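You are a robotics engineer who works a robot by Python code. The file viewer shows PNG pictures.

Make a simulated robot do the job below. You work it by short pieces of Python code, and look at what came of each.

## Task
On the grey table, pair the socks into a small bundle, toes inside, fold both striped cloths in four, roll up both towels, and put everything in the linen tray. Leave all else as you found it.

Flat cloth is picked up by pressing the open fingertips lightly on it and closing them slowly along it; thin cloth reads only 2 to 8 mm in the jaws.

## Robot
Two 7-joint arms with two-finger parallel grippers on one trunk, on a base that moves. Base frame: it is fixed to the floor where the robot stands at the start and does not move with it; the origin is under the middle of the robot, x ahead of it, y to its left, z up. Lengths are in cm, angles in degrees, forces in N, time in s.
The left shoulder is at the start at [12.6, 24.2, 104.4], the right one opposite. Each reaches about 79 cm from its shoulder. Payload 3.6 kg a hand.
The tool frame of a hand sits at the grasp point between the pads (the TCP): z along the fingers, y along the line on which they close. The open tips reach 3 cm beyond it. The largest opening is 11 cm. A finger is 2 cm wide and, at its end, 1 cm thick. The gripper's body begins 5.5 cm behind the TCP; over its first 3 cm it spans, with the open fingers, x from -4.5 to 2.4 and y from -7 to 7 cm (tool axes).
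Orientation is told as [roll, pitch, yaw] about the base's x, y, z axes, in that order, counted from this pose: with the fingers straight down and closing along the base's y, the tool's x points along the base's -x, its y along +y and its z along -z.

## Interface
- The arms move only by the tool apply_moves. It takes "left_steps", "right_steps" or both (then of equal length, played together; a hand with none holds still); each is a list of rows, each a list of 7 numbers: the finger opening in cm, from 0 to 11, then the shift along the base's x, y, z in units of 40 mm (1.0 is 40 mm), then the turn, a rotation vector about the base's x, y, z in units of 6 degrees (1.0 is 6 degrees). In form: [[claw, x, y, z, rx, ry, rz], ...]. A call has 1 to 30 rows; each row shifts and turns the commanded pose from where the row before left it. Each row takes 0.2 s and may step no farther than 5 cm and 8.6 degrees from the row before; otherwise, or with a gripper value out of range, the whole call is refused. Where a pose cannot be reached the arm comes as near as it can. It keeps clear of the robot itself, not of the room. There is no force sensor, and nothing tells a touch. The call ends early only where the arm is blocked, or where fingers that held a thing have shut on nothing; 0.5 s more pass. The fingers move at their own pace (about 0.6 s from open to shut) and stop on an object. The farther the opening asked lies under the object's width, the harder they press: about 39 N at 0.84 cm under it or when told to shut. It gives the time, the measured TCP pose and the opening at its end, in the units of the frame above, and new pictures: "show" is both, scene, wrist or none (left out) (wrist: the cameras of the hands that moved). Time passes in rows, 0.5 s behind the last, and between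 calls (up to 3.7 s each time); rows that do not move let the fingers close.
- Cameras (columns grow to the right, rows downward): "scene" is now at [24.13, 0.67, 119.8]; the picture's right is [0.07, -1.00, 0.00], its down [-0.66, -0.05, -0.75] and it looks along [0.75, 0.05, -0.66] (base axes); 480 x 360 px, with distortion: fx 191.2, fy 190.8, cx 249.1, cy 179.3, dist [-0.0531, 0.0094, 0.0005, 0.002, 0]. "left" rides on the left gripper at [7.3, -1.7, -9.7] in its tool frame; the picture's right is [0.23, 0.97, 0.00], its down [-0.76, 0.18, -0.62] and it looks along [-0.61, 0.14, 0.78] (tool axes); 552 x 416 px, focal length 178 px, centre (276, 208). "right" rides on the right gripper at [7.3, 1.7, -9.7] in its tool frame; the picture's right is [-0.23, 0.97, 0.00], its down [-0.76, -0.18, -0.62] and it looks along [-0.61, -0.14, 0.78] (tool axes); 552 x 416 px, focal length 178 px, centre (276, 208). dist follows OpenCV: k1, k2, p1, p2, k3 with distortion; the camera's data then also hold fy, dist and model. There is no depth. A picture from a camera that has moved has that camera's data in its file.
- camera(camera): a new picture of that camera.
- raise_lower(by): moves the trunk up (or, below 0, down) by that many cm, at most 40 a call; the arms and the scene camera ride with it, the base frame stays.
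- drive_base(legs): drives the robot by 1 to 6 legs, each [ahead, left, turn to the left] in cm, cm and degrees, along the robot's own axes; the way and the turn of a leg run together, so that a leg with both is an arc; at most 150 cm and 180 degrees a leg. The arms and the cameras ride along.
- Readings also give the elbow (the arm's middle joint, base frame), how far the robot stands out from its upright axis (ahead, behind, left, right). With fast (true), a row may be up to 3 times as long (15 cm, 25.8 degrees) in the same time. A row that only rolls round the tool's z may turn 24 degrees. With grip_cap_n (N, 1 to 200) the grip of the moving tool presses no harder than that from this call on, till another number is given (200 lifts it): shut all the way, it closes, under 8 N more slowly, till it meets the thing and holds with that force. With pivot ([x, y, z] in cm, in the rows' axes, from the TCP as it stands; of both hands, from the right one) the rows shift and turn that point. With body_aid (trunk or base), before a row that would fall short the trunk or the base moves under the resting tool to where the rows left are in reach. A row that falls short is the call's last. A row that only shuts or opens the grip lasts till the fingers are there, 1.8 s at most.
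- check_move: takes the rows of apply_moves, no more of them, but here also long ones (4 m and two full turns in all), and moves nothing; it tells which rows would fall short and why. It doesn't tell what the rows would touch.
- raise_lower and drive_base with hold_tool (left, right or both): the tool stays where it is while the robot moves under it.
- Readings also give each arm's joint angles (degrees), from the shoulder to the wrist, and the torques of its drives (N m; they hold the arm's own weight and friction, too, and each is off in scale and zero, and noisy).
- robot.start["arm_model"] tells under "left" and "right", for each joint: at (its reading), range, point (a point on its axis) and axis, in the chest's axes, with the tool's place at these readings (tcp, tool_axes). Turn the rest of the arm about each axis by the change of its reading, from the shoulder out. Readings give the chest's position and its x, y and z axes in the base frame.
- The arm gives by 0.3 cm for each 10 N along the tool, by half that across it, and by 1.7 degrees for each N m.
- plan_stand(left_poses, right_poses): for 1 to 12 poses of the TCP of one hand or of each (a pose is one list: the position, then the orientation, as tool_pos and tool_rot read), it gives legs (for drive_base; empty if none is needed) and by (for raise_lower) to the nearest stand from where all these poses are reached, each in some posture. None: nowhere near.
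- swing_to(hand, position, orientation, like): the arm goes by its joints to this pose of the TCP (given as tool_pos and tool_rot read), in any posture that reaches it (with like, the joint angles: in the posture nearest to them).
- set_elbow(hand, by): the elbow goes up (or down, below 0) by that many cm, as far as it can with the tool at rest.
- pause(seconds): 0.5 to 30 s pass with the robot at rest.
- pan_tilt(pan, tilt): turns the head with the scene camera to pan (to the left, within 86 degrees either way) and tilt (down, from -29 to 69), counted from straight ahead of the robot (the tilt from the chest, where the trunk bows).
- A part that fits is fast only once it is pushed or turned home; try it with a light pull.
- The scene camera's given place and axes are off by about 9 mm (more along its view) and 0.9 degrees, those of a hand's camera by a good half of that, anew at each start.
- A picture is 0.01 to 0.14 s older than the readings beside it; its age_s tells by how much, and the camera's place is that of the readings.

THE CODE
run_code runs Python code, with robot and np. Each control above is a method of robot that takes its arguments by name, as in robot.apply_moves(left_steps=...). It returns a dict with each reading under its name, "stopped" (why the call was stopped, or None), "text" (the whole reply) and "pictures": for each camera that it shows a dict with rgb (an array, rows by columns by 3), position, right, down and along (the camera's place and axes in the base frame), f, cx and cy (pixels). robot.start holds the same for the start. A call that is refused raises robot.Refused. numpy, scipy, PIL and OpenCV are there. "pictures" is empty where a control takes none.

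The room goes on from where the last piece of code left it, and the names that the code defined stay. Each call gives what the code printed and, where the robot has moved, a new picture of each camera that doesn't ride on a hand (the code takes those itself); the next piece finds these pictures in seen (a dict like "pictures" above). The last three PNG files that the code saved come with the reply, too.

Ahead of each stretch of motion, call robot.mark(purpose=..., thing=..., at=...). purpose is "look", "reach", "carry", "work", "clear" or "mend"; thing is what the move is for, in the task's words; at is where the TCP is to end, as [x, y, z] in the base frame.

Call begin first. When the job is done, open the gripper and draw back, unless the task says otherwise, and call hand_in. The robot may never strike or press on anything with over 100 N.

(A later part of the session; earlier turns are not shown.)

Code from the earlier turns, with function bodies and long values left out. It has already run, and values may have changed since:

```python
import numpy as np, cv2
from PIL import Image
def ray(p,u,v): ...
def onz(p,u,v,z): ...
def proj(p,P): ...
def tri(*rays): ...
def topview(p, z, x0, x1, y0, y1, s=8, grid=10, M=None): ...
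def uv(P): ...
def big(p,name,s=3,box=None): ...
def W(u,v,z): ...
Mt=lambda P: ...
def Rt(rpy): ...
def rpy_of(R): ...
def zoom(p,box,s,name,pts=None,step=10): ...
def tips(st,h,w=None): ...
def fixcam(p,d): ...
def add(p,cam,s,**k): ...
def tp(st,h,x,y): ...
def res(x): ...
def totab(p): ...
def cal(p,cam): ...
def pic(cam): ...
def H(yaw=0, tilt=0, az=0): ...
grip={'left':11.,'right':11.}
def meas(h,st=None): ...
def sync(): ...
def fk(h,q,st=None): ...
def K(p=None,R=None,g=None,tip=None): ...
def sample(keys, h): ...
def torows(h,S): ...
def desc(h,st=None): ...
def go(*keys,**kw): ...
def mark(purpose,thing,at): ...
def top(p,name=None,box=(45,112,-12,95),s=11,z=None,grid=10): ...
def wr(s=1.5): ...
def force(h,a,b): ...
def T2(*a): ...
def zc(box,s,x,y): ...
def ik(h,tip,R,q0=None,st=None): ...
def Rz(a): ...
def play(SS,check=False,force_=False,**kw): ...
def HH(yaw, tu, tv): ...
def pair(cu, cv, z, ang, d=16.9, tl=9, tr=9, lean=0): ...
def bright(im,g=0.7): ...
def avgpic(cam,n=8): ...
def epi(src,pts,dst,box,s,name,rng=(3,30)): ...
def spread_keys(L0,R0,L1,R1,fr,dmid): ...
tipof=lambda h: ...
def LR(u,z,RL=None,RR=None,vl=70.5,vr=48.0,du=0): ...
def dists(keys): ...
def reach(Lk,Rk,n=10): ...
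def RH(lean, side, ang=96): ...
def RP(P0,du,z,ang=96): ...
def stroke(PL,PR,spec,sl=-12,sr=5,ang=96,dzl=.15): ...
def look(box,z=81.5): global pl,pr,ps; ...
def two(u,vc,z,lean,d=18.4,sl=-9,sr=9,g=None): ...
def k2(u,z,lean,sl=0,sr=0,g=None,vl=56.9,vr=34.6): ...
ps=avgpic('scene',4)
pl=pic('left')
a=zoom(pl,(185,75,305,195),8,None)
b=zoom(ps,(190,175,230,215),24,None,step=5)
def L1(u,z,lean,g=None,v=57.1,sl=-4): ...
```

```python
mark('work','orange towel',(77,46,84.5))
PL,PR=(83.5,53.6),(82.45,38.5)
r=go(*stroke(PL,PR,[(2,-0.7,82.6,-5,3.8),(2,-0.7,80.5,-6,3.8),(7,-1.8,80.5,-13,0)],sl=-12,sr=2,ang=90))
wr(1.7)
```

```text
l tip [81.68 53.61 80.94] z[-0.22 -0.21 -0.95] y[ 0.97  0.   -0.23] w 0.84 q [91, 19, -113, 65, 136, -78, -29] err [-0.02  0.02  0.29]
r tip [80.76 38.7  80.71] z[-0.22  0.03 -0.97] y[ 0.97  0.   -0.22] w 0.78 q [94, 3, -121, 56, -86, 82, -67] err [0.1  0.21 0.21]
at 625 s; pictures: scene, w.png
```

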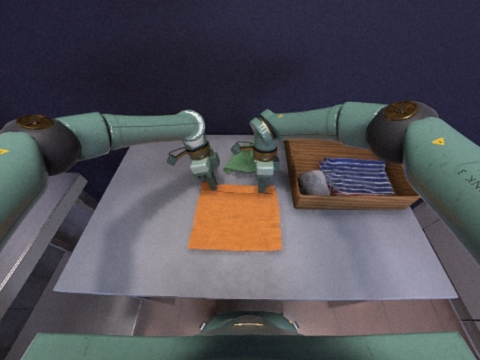

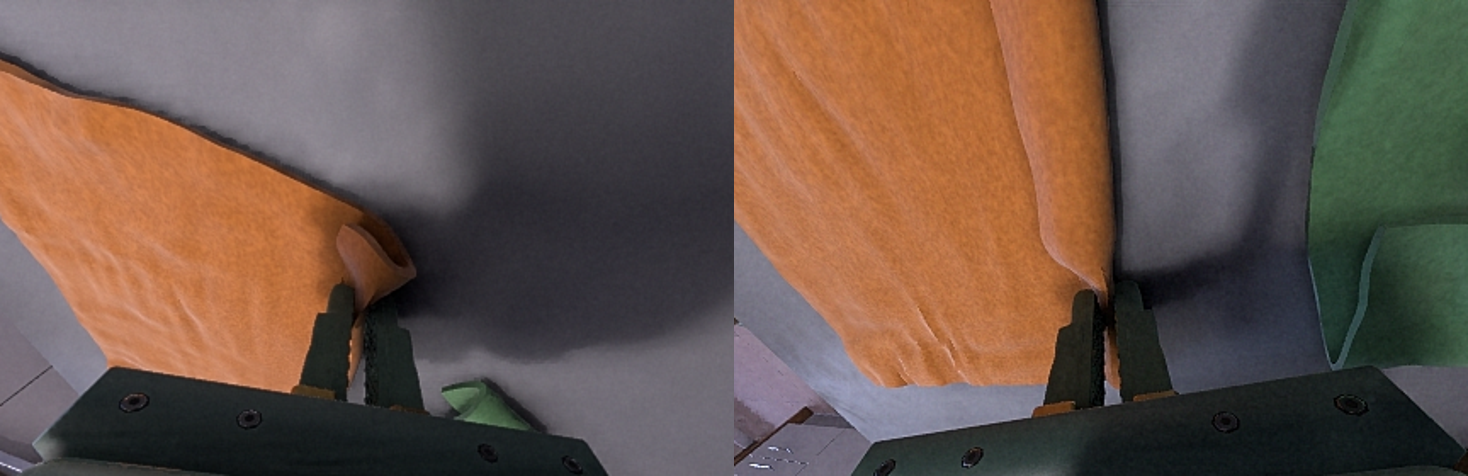

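```python
PL,PR=(83.4,53.8),(83.1,38.3)
r=go(*stroke(PL,PR,[(3,-2.3,83.0,3,None),(3,-3.9,83.3,21,None)],sl=-12,sr=2,ang=90))
look((70,92,28,64),z=81.5)
```

```text
l tip [79.4  53.87 83.46] z[ 0.35 -0.21 -0.91] y[0.94 0.   0.35] w 0.70 q [102, 32, -125, 109, 70, -52, 16] err [-0.09  0.08  0.01]
r tip [79.14 38.43 83.34] z[ 0.36  0.03 -0.93] y[0.93 0.   0.36] w 0.67 q [107, 10, -130, 101, -131, 60, -2] err [-0.05  0.14  0.04]
at 627 s; pictures: scene, s.png, w.png, a.png
```

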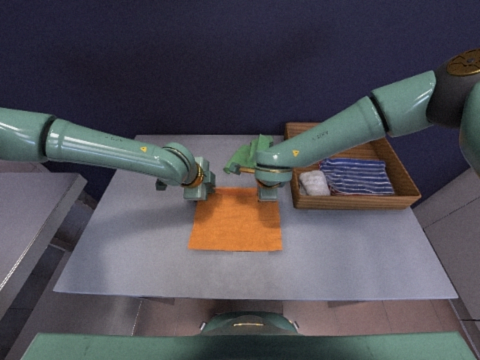

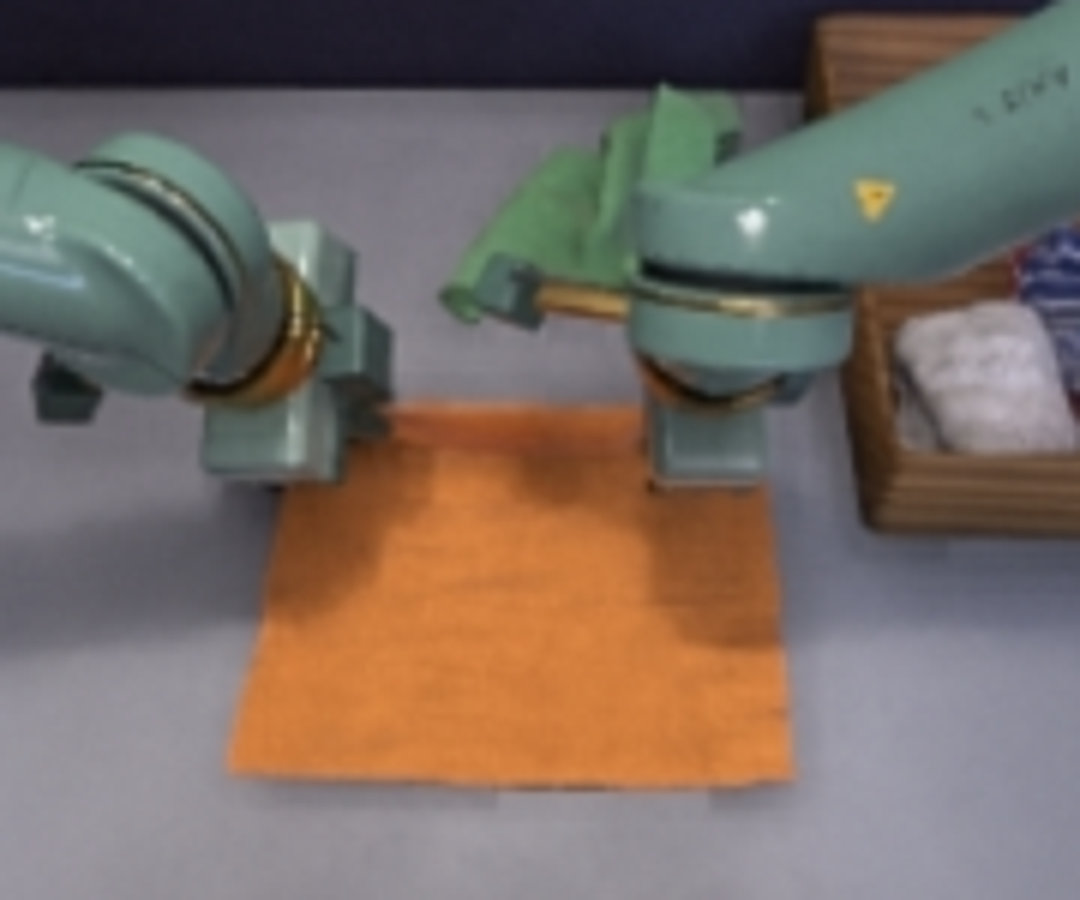

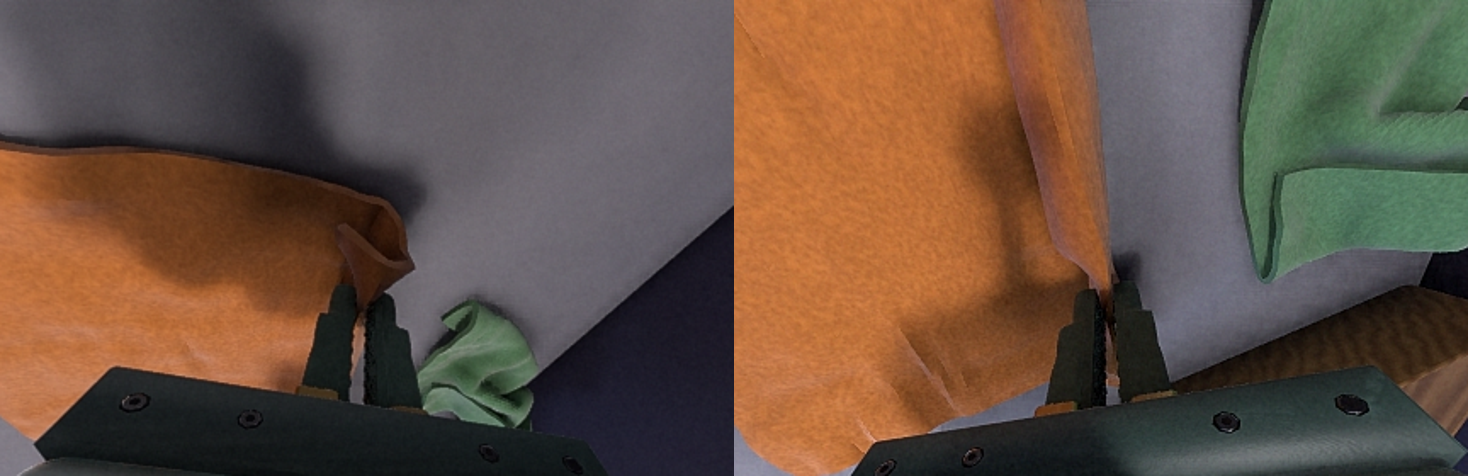

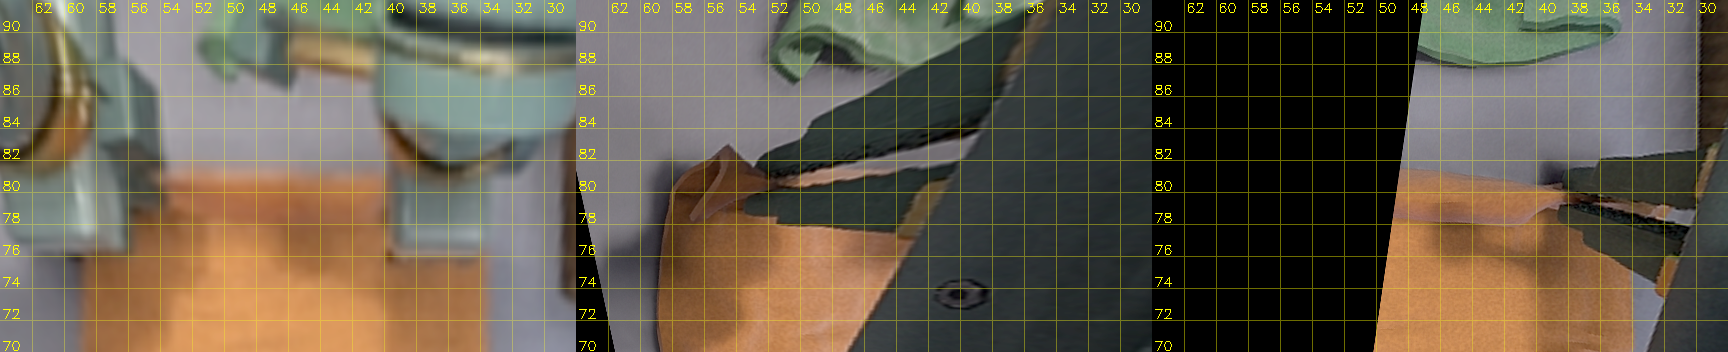

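```python
r=go(*stroke(PL,PR,[(2,-4.6,82.15,29,None),(3,-6.4,81.85,36,None)],sl=-12,sr=2,ang=90))
look((68,90,28,64),z=81.5)
```

```text
l tip [76.91 53.88 82.01] z[ 0.57 -0.21 -0.79] y[ 0.81 -0.    0.59] w 0.43 q [92, 36, -123, 120, 40, -68, 40] err [-0.09  0.08  0.02]
r tip [76.69 38.4  81.82] z[ 0.58  0.03 -0.81] y[ 0.81 -0.    0.58] w 0.67 q [106, 5, -137, 112, -162, 74, 22] err [-0.    0.1  -0.03]
at 628 s; pictures: scene, s.png, w.png, a.png
```

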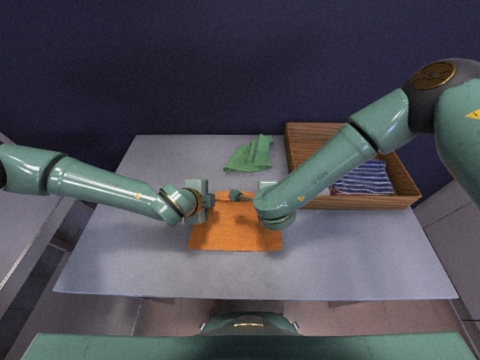

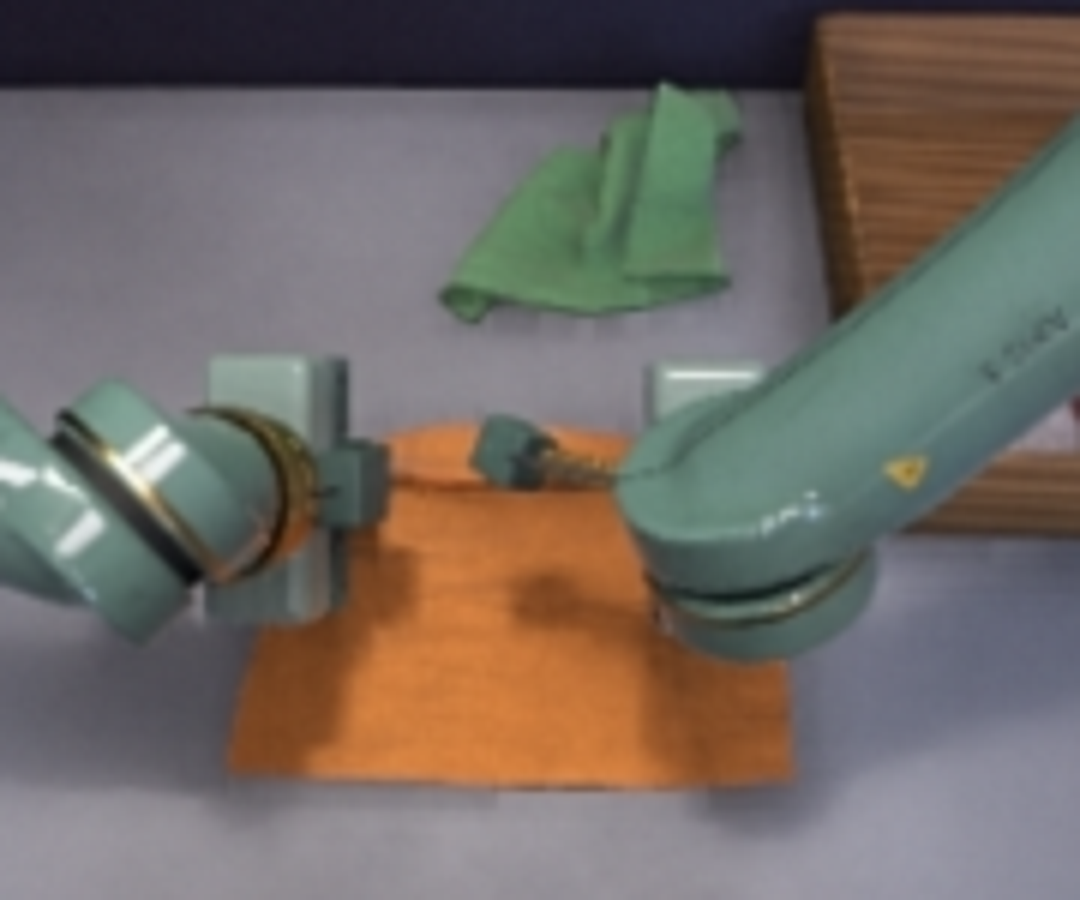

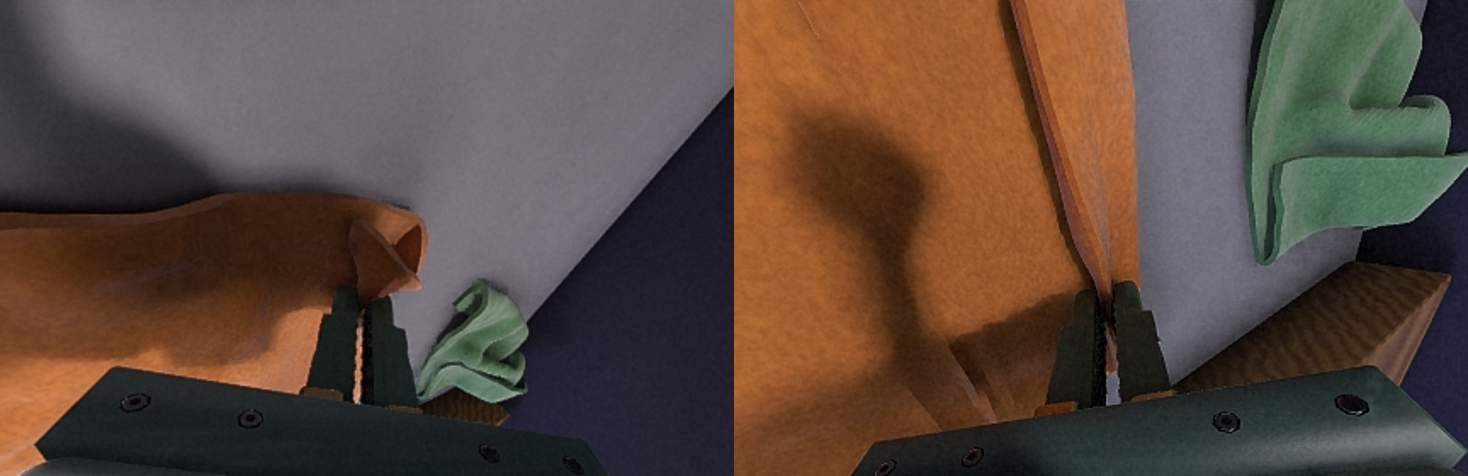

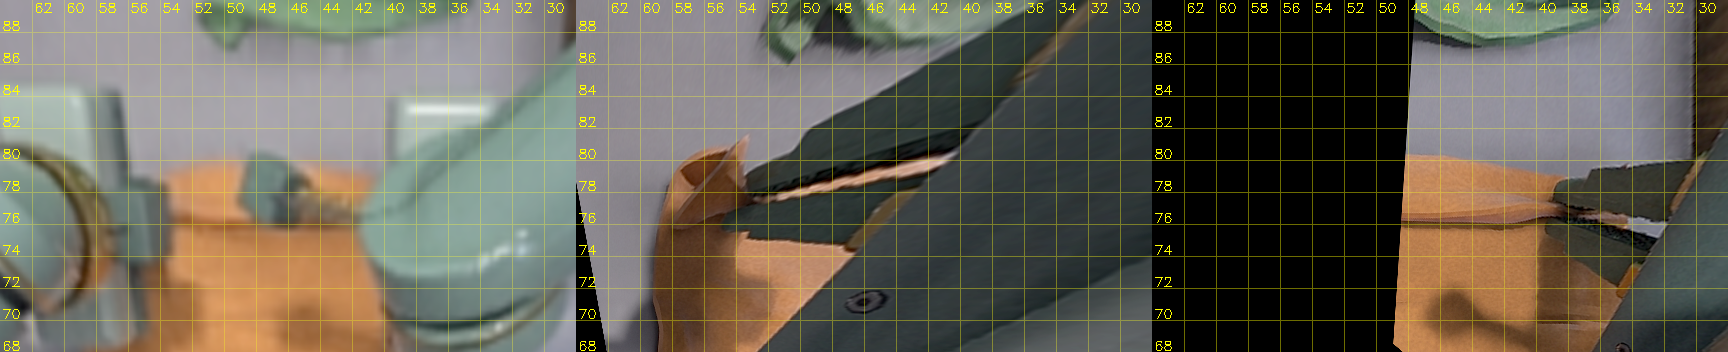

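```python
r=go(*stroke(PL,PR,[(2,-7.1,82.1,34,1.7),(2,-8.5,83.4,30,2.2),(2,-8.2,85.8,16,3.5),(3,-6.2,86.3,-8,5.0)],sl=-12,sr=2,ang=90))
look((68,90,28,64),z=81.5)
```

```text
l tip [77.11 53.87 86.37] z[-0.14 -0.2  -0.97] y[ 0.99  0.   -0.14] w 5.05 q [105, 28, -121, 91, 130, -67, -18] err [-0.08  0.06 -0.08]
r tip [76.93 38.41 86.23] z[-0.14  0.04 -0.99] y[ 0.99 -0.   -0.14] w 4.99 q [106, 11, -122, 83, -88, 73, -48] err [ 0.03  0.09 -0.07]
at 631 s; pictures: scene, s.png, w.png, a.png
```

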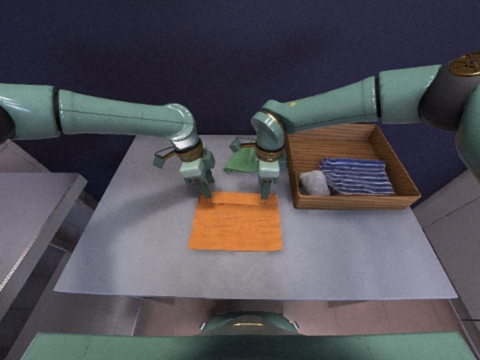

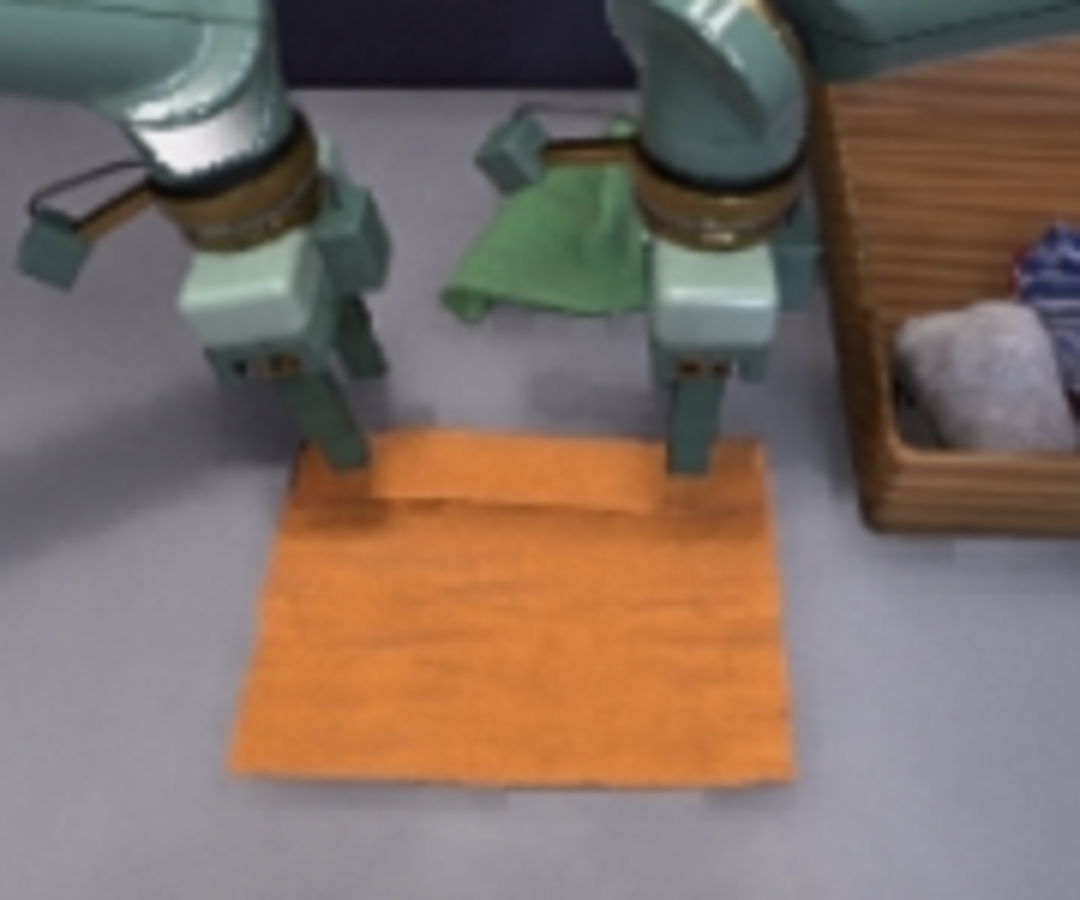

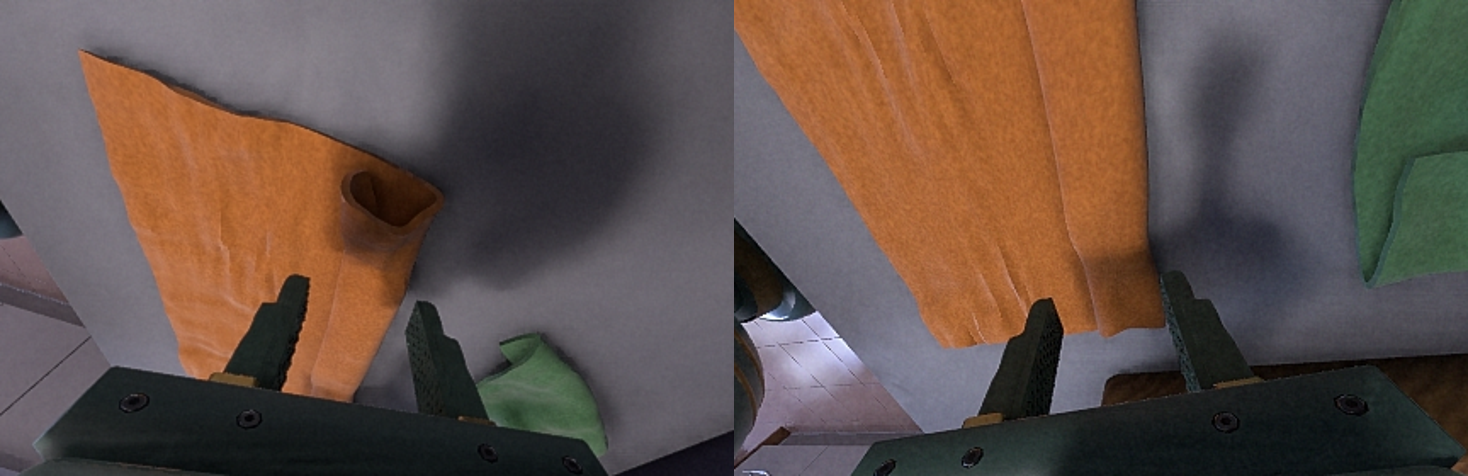

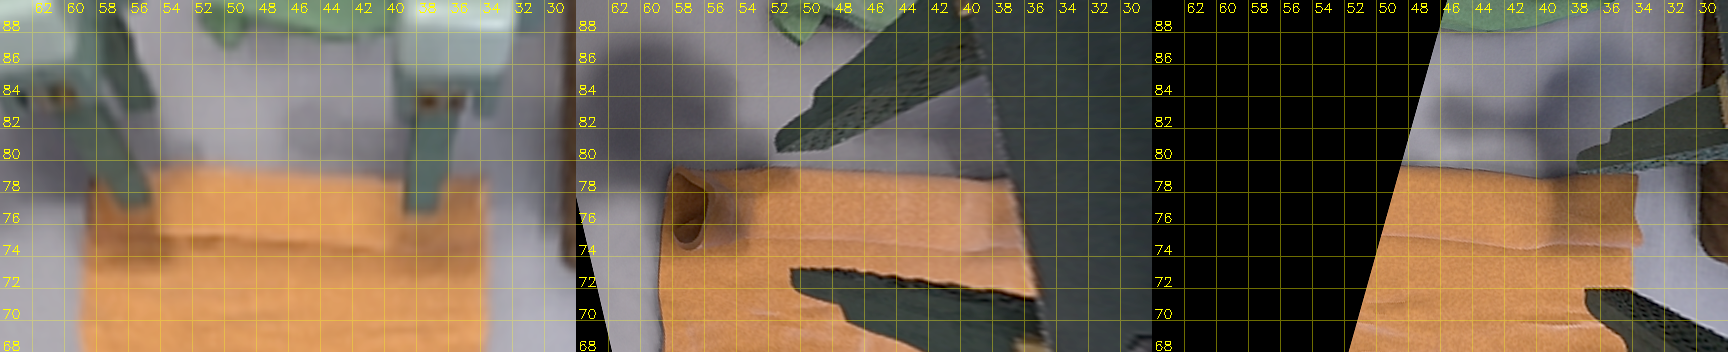

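```python
mark('work','orange towel',(71,46,84.7))
PL,PR=(79.5,53.8),(79.0,38.3)
r=go(*stroke(PL,PR,[(2,-1.3,83.4,-14,4.8),(2,-1.35,81.1,-16,4.8),(6,-2.5,80.85,-21,1.3)],sl=-12,sr=2,ang=90))
wr(1.7)
```

```text
l tip [77.   53.86 81.17] z[-0.35 -0.21 -0.91] y[ 0.93 -0.   -0.36] w 1.30 q [92, 22, -116, 71, 143, -81, -26] err [-0.01  0.07  0.17]
r tip [76.52 38.43 80.94] z[-0.36  0.04 -0.93] y[ 0.93  0.   -0.36] w 1.36 q [95, 4, -123, 61, -81, 85, -68] err [0.02 0.12 0.09]
at 633 s; pictures: scene, w.png
```

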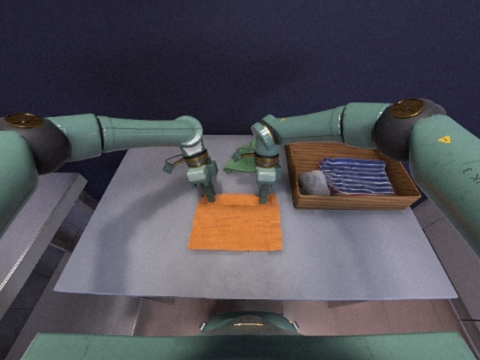

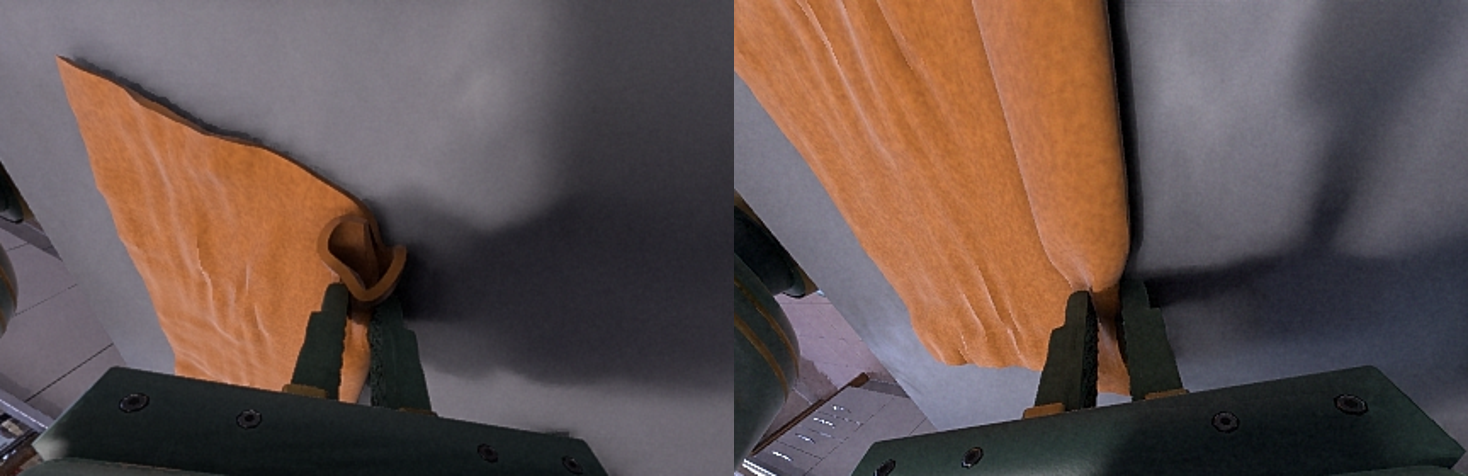

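```python
r=go(*stroke(PL,PR,[(3,-3.6,81.9,-3,None),(3,-5.2,82.3,15,None),(3,-7.0,82.1,31,None)],sl=-12,sr=2,ang=90))
look((60,84,28,64),z=81.8)
```

```text
STOPPED stopped in row 3 (left hand): the held thing left the tool; the commanded pose is now the measured one
time: 634.3
left_tool_pos: [89.11, 28.76, 84.81]
left_tool_rot: [-4.7, -11.7, -106.5]
left_gripper_width: 1.22
left_joint angles: [98.9, 29.0, -119.9, 94.4, 115.7, -60.9, -13.5]
left_joint torques: [16.65, -0.43, 5.35, -1.19, 0.0, -0.04, -0.01]
left_elbow: [85.89, 56.5, 117.71]
right_tool_pos: [83.76, 13.43, 84.79]
right_tool_rot: [-4.3, 1.9, -107.9]
right_gripper_width: 1.25
right_joint angles: [102.6, 10.4, -125.1, 87.1, -95.0, 65.3, -37.5]
right_joint torques: [19.0, 1.2, 4.86, -0.09, 0.15, 0.17, -0.05]
right_elbow: [68.89, -5.8, 119.51]
left joints allow a turn about the tool's z of: [170.0, -200.0]
right joints allow a turn about the tool's z of: [210.0, -130.0]
trunk travel left (down, up): [-30.4, 45.9]
robot x, y, heading: [40.54, 31.77, -17.3]
stands out: [54.0, 31.0, 45.0, 35.0]
chest position: [45.63, 30.35, 119.09]
chest axes: [[0.9433, -0.299, -0.144], [0.3021, 0.9533, 0.0], [0.1373, -0.0435, 0.9896]]
head pan, tilt: [0.0, 52.0]
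stopped in row 3 (left hand): the held thing left the tool; the commanded pose is now the measured one
l tip [75.91 53.88 81.88] z[-0.08 -0.2  -0.98] y[ 1.    0.   -0.08] w 1.22 q [99, 29, -120, 94, 116, -61, -14] err [0. 0. 0.]
r tip [75.49 38.36 81.8 ] z[-0.07  0.03 -1.  ] y[ 1.   -0.   -0.07] w 1.25 q [103, 10, -125, 87, -95, 65, -38] err [0. 0. 0.]
at 634 s; pictures: scene, s.png, w.png, a.png
```

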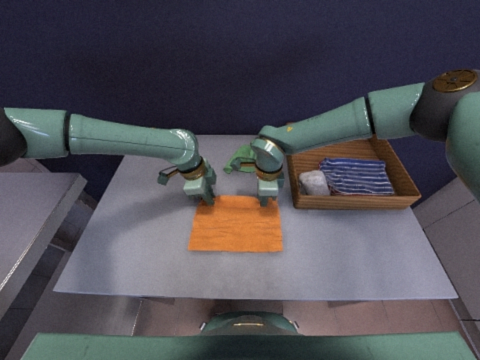

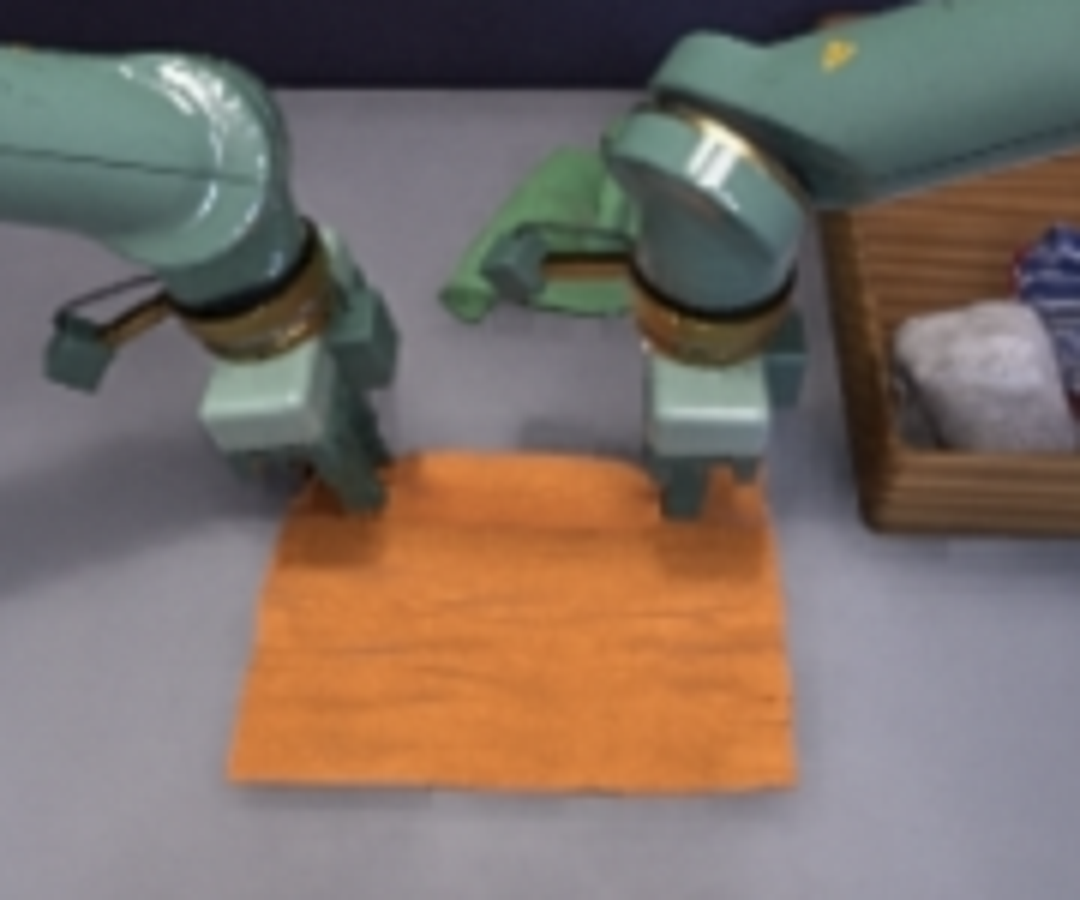

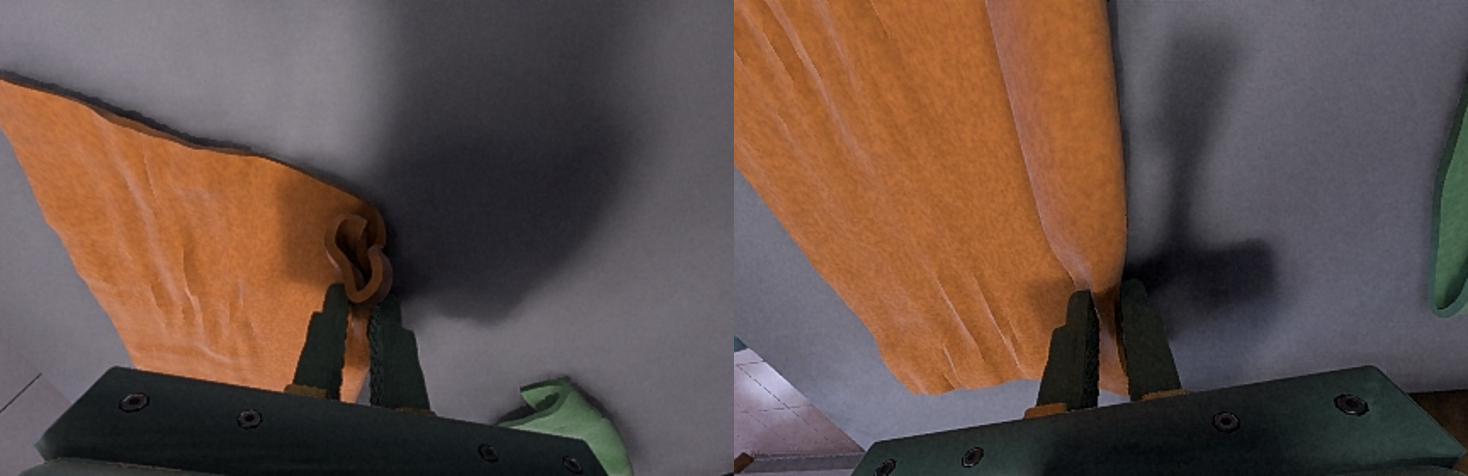

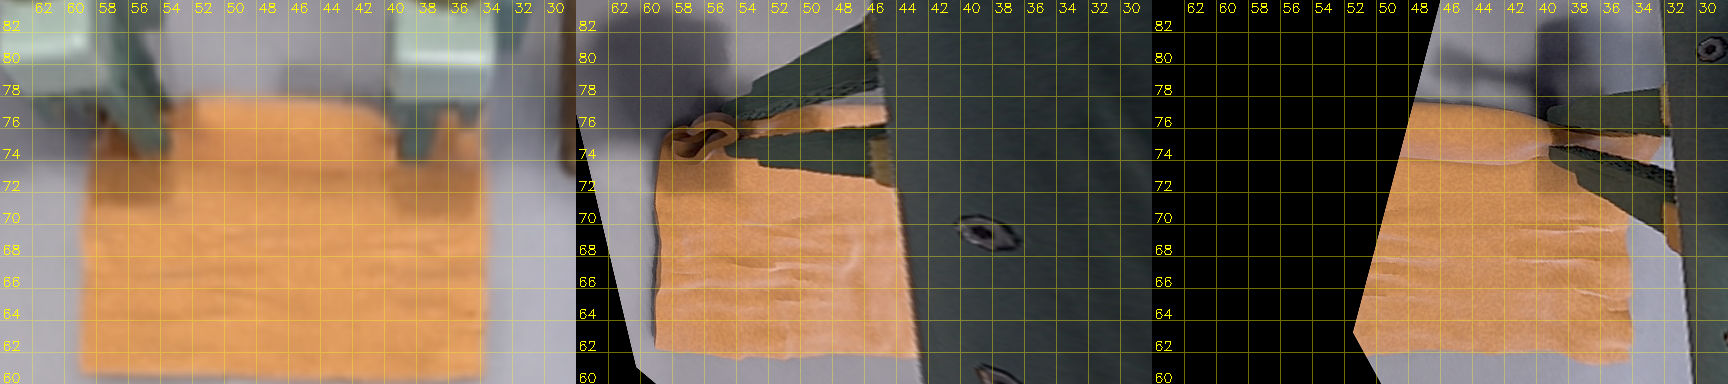

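```python
print(grip)
r=go(*stroke(PL,PR,[(3,-5.2,82.3,15,1.3),(3,-7.0,82.1,31,1.3)],sl=-12,sr=2,ang=90))
look((60,84,28,64),z=81.8)
```

```text
{'left': 1.3, 'right': 1.3}
l tip [72.56 53.84 82.28] z[ 0.5  -0.2  -0.84] y[0.86 0.   0.51] w 1.22 q [93, 37, -124, 127, 45, -72, 42] err [0.06 0.03 0.03]
r tip [72.05 38.28 82.16] z[ 0.51  0.04 -0.86] y[ 0.86 -0.    0.51] w 1.25 q [107, 6, -135, 119, -160, 76, 23] err [ 0.06 -0.03  0.06]
at 636 s; pictures: scene, s.png, w.png, a.png
```

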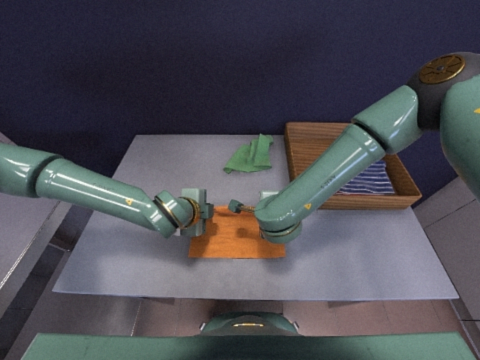

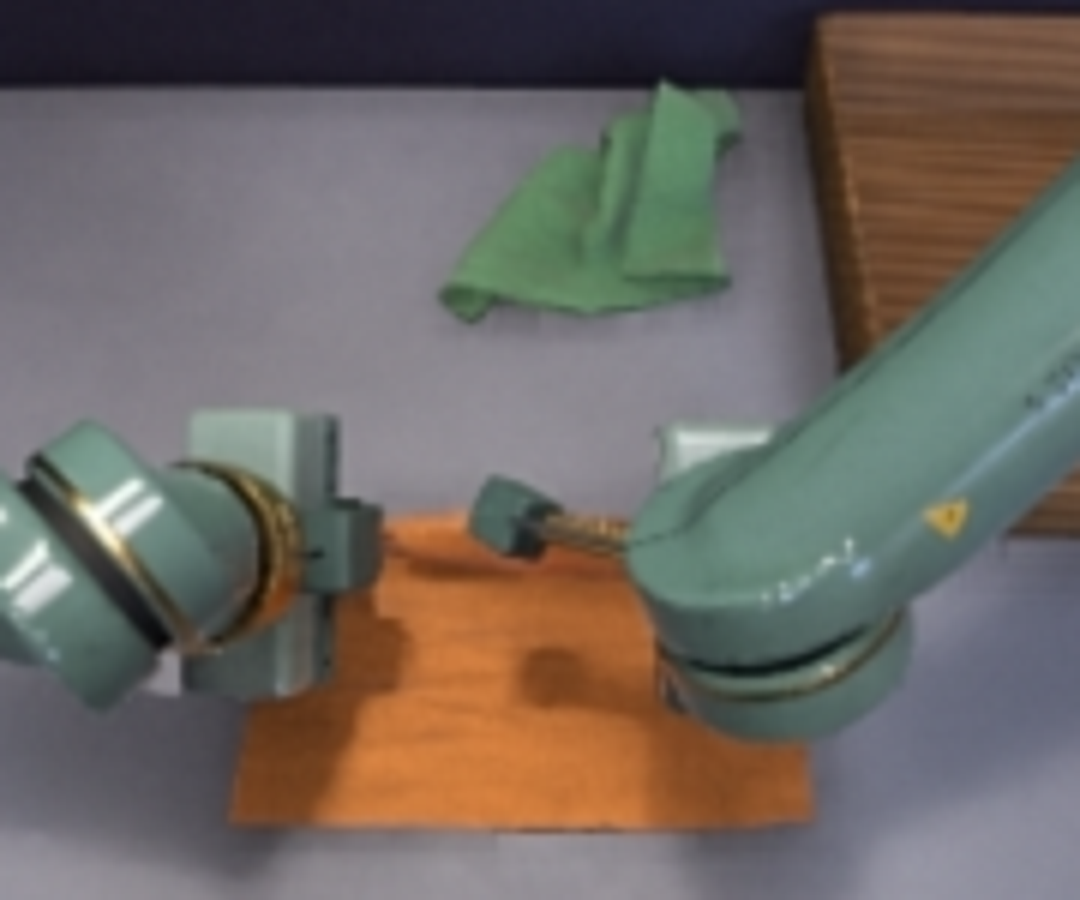

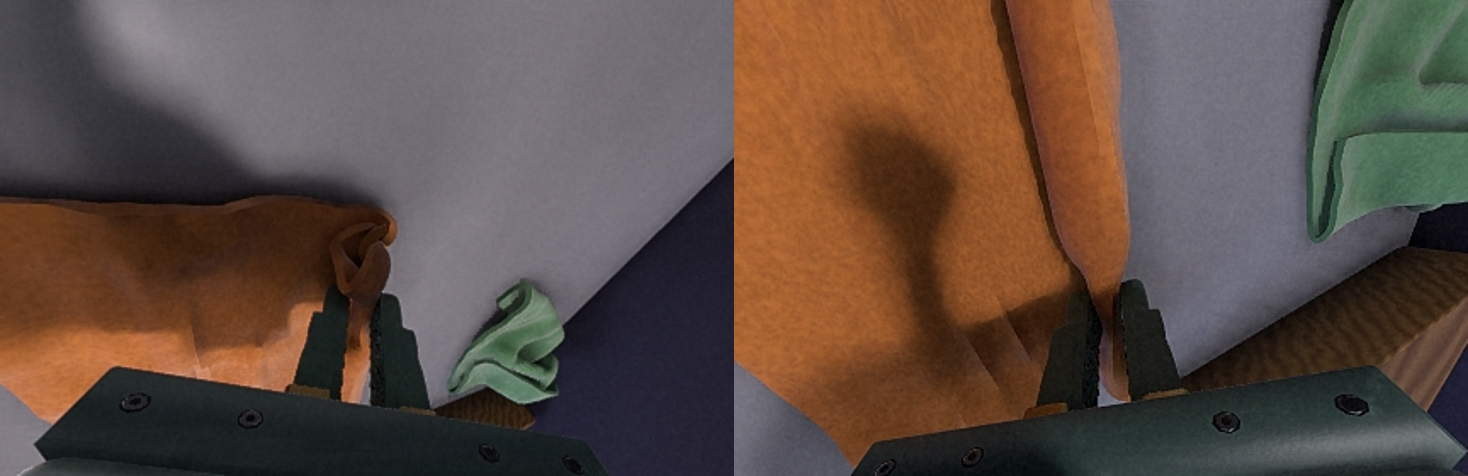

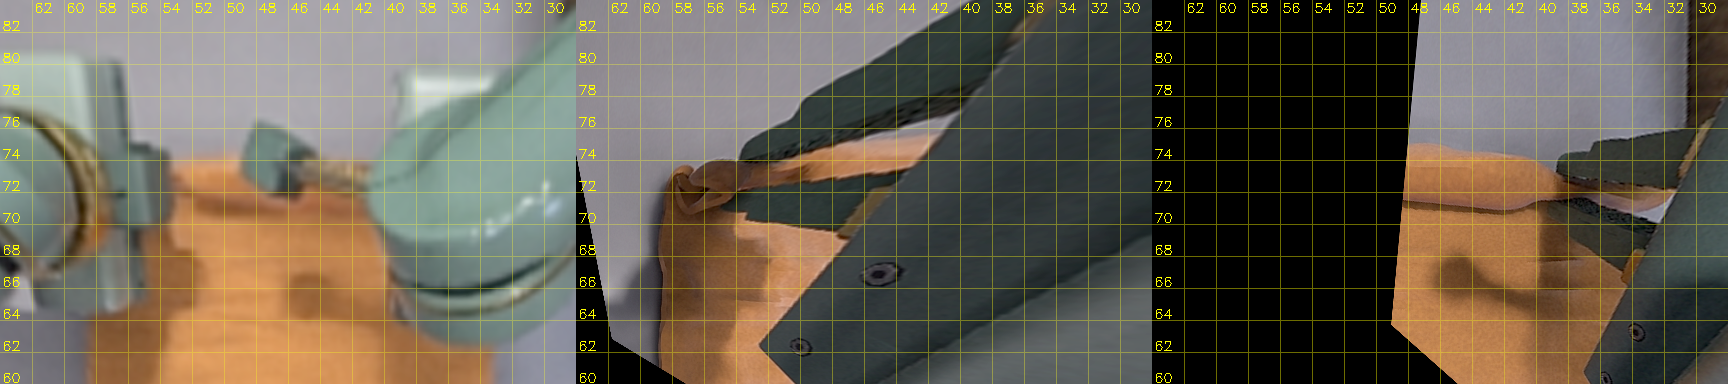

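```python
r=go(*stroke(PL,PR,[(2,-7.9,82.5,29,2.6),(3,-10.6,83.0,25,3.2),(2,-11.0,85.6,12,4.0),(3,-8.8,86.3,-10,5.2)],sl=-12,sr=2,ang=90))
look((56,80,28,64),z=81.8)
```

```text
l tip [70.78 53.77 86.43] z[-0.17 -0.21 -0.96] y[ 0.98 -0.   -0.17] w 5.22 q [106, 32, -121, 106, 122, -64, -8] err [ 0.08 -0.03 -0.02]
r tip [70.24 38.34 86.31] z[-0.17  0.04 -0.98] y[ 0.98 -0.   -0.18] w 5.19 q [107, 15, -121, 98, -93, 71, -35] err [0.05 0.03 0.01]
at 639 s; pictures: scene, s.png, w.png, a.png
```

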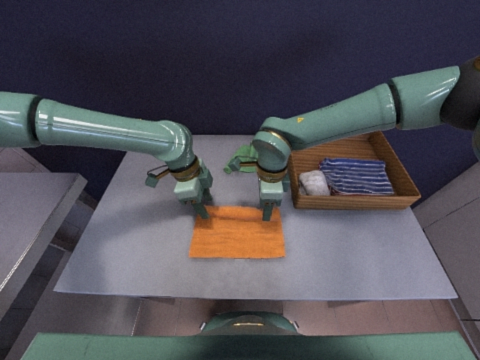

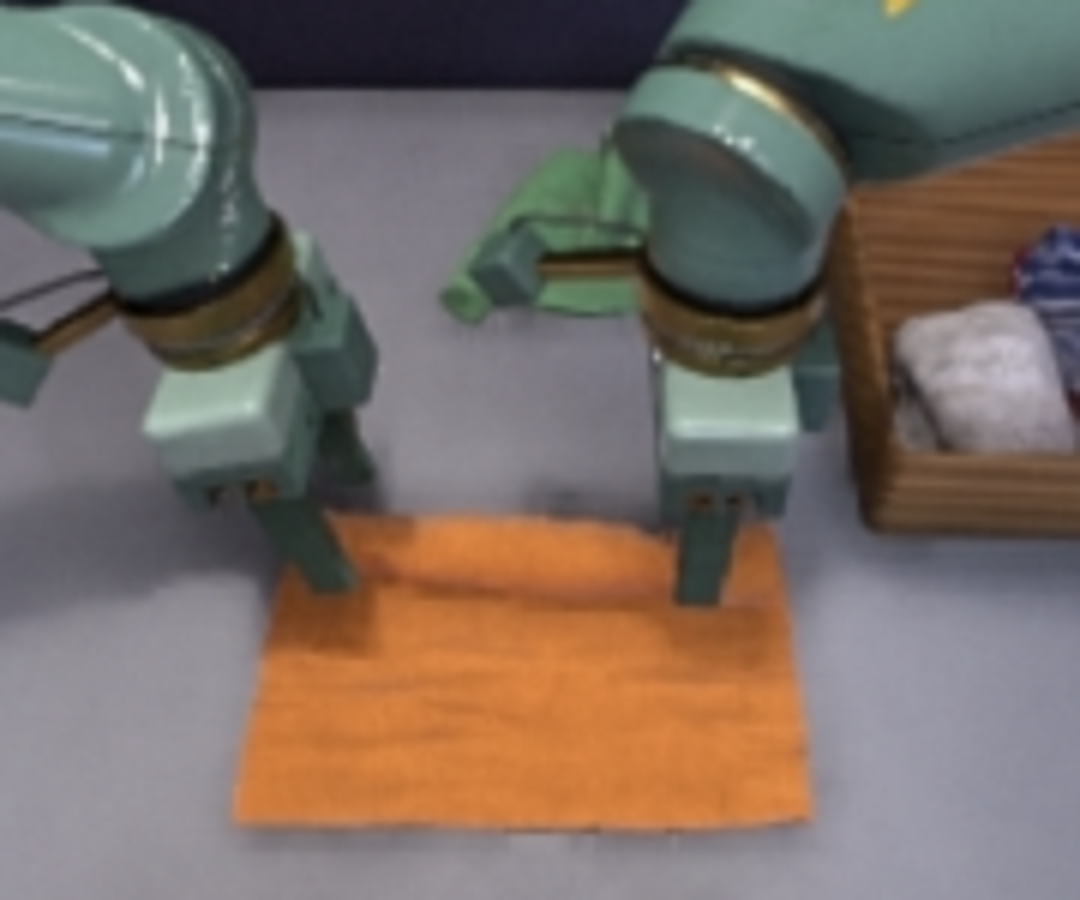

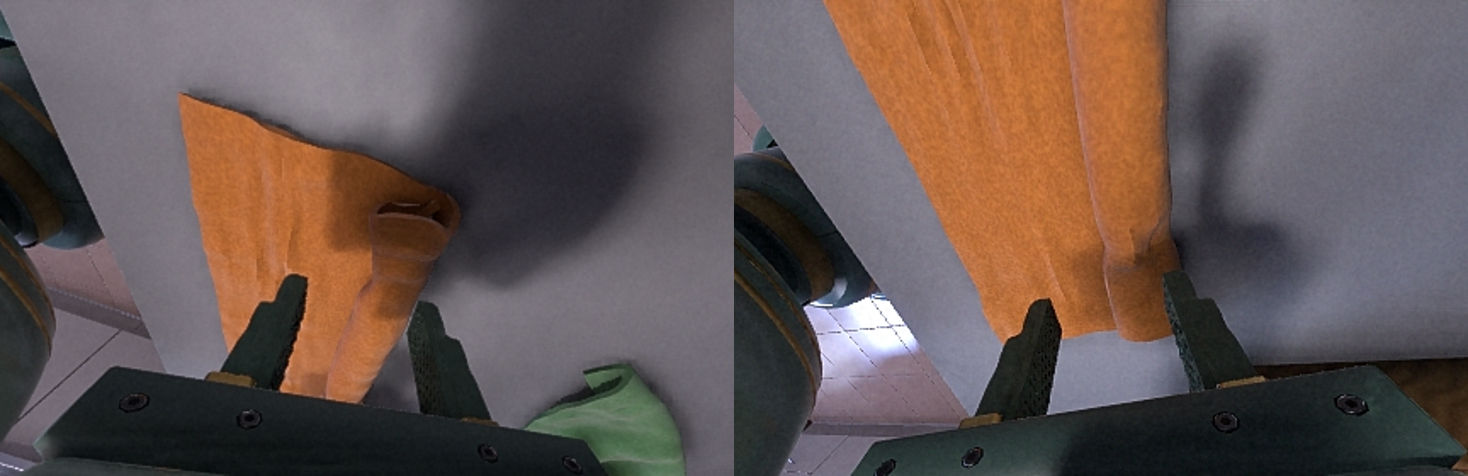

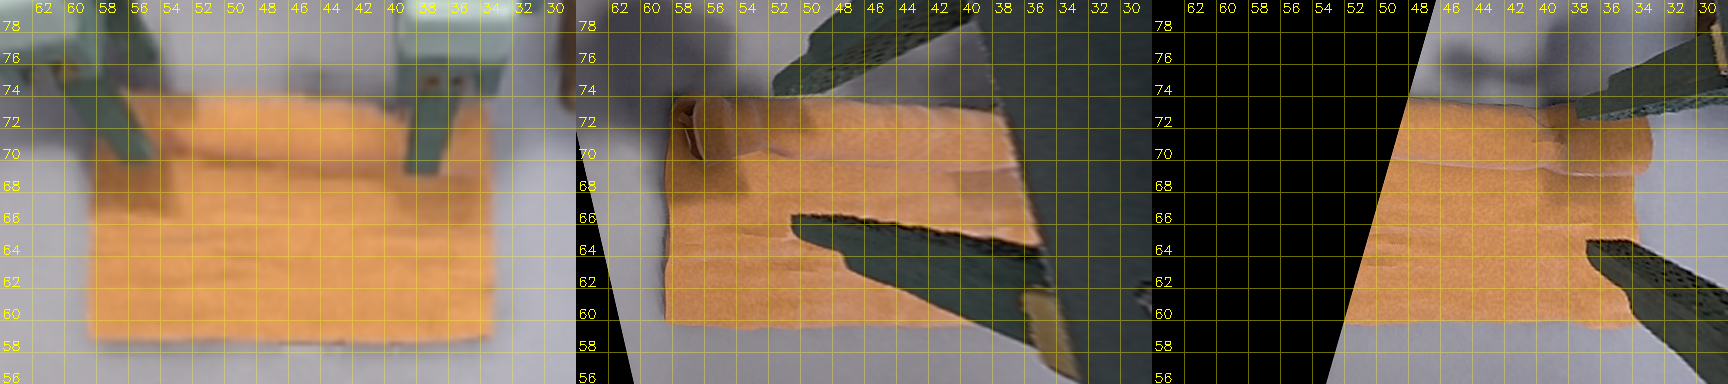

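```python
mark('work','orange towel',(67,46,85))
PL,PR=(73.9,53.8),(73.3,38.3)
r=go(*stroke(PL,PR,[(2,-1.7,83.9,-22,5.5),(2,-1.7,81.9,-26,5.5),(5,-2.6,81.25,-28,1.9)],sl=-12,sr=2,ang=90))
wr(1.7);import shutil;shutil.copy('w.png','w0.png')
r=go(*stroke(PL,PR,[(3,-3.3,81.9,-8,None),(2,-4.2,82.2,9,None),(2,-5.3,82.2,25,None)],sl=-12,sr=2,ang=90))
look((56,80,28,64),z=81.8);shutil.copy('w0.png','s.png')
```

```text
l tip [71.4  53.81 81.46] z[-0.46 -0.21 -0.87] y[ 0.88  0.   -0.47] w 1.94 q [92, 25, -116, 81, 144, -82, -20] err [0.09 0.01 0.07]
r tip [70.69 38.34 81.26] z[-0.47  0.03 -0.88] y[ 0.88 -0.   -0.47] w 1.83 q [95, 8, -122, 73, -81, 85, -62] err [-0.01  0.04  0.01]
l tip [68.58 53.82 82.32] z[ 0.42 -0.21 -0.89] y[0.91 0.   0.42] w 1.91 q [93, 38, -124, 132, 50, -73, 43] err [-0.03  0.03 -0.03]
r tip [68.03 38.36 82.21] z[ 0.42  0.04 -0.91] y[0.91 0.   0.42] w 1.83 q [109, 4, -135, 123, -153, 73, 26] err [0.04 0.06 0.01]
at 643 s; pictures: scene, w.png, a.png, s.png
```

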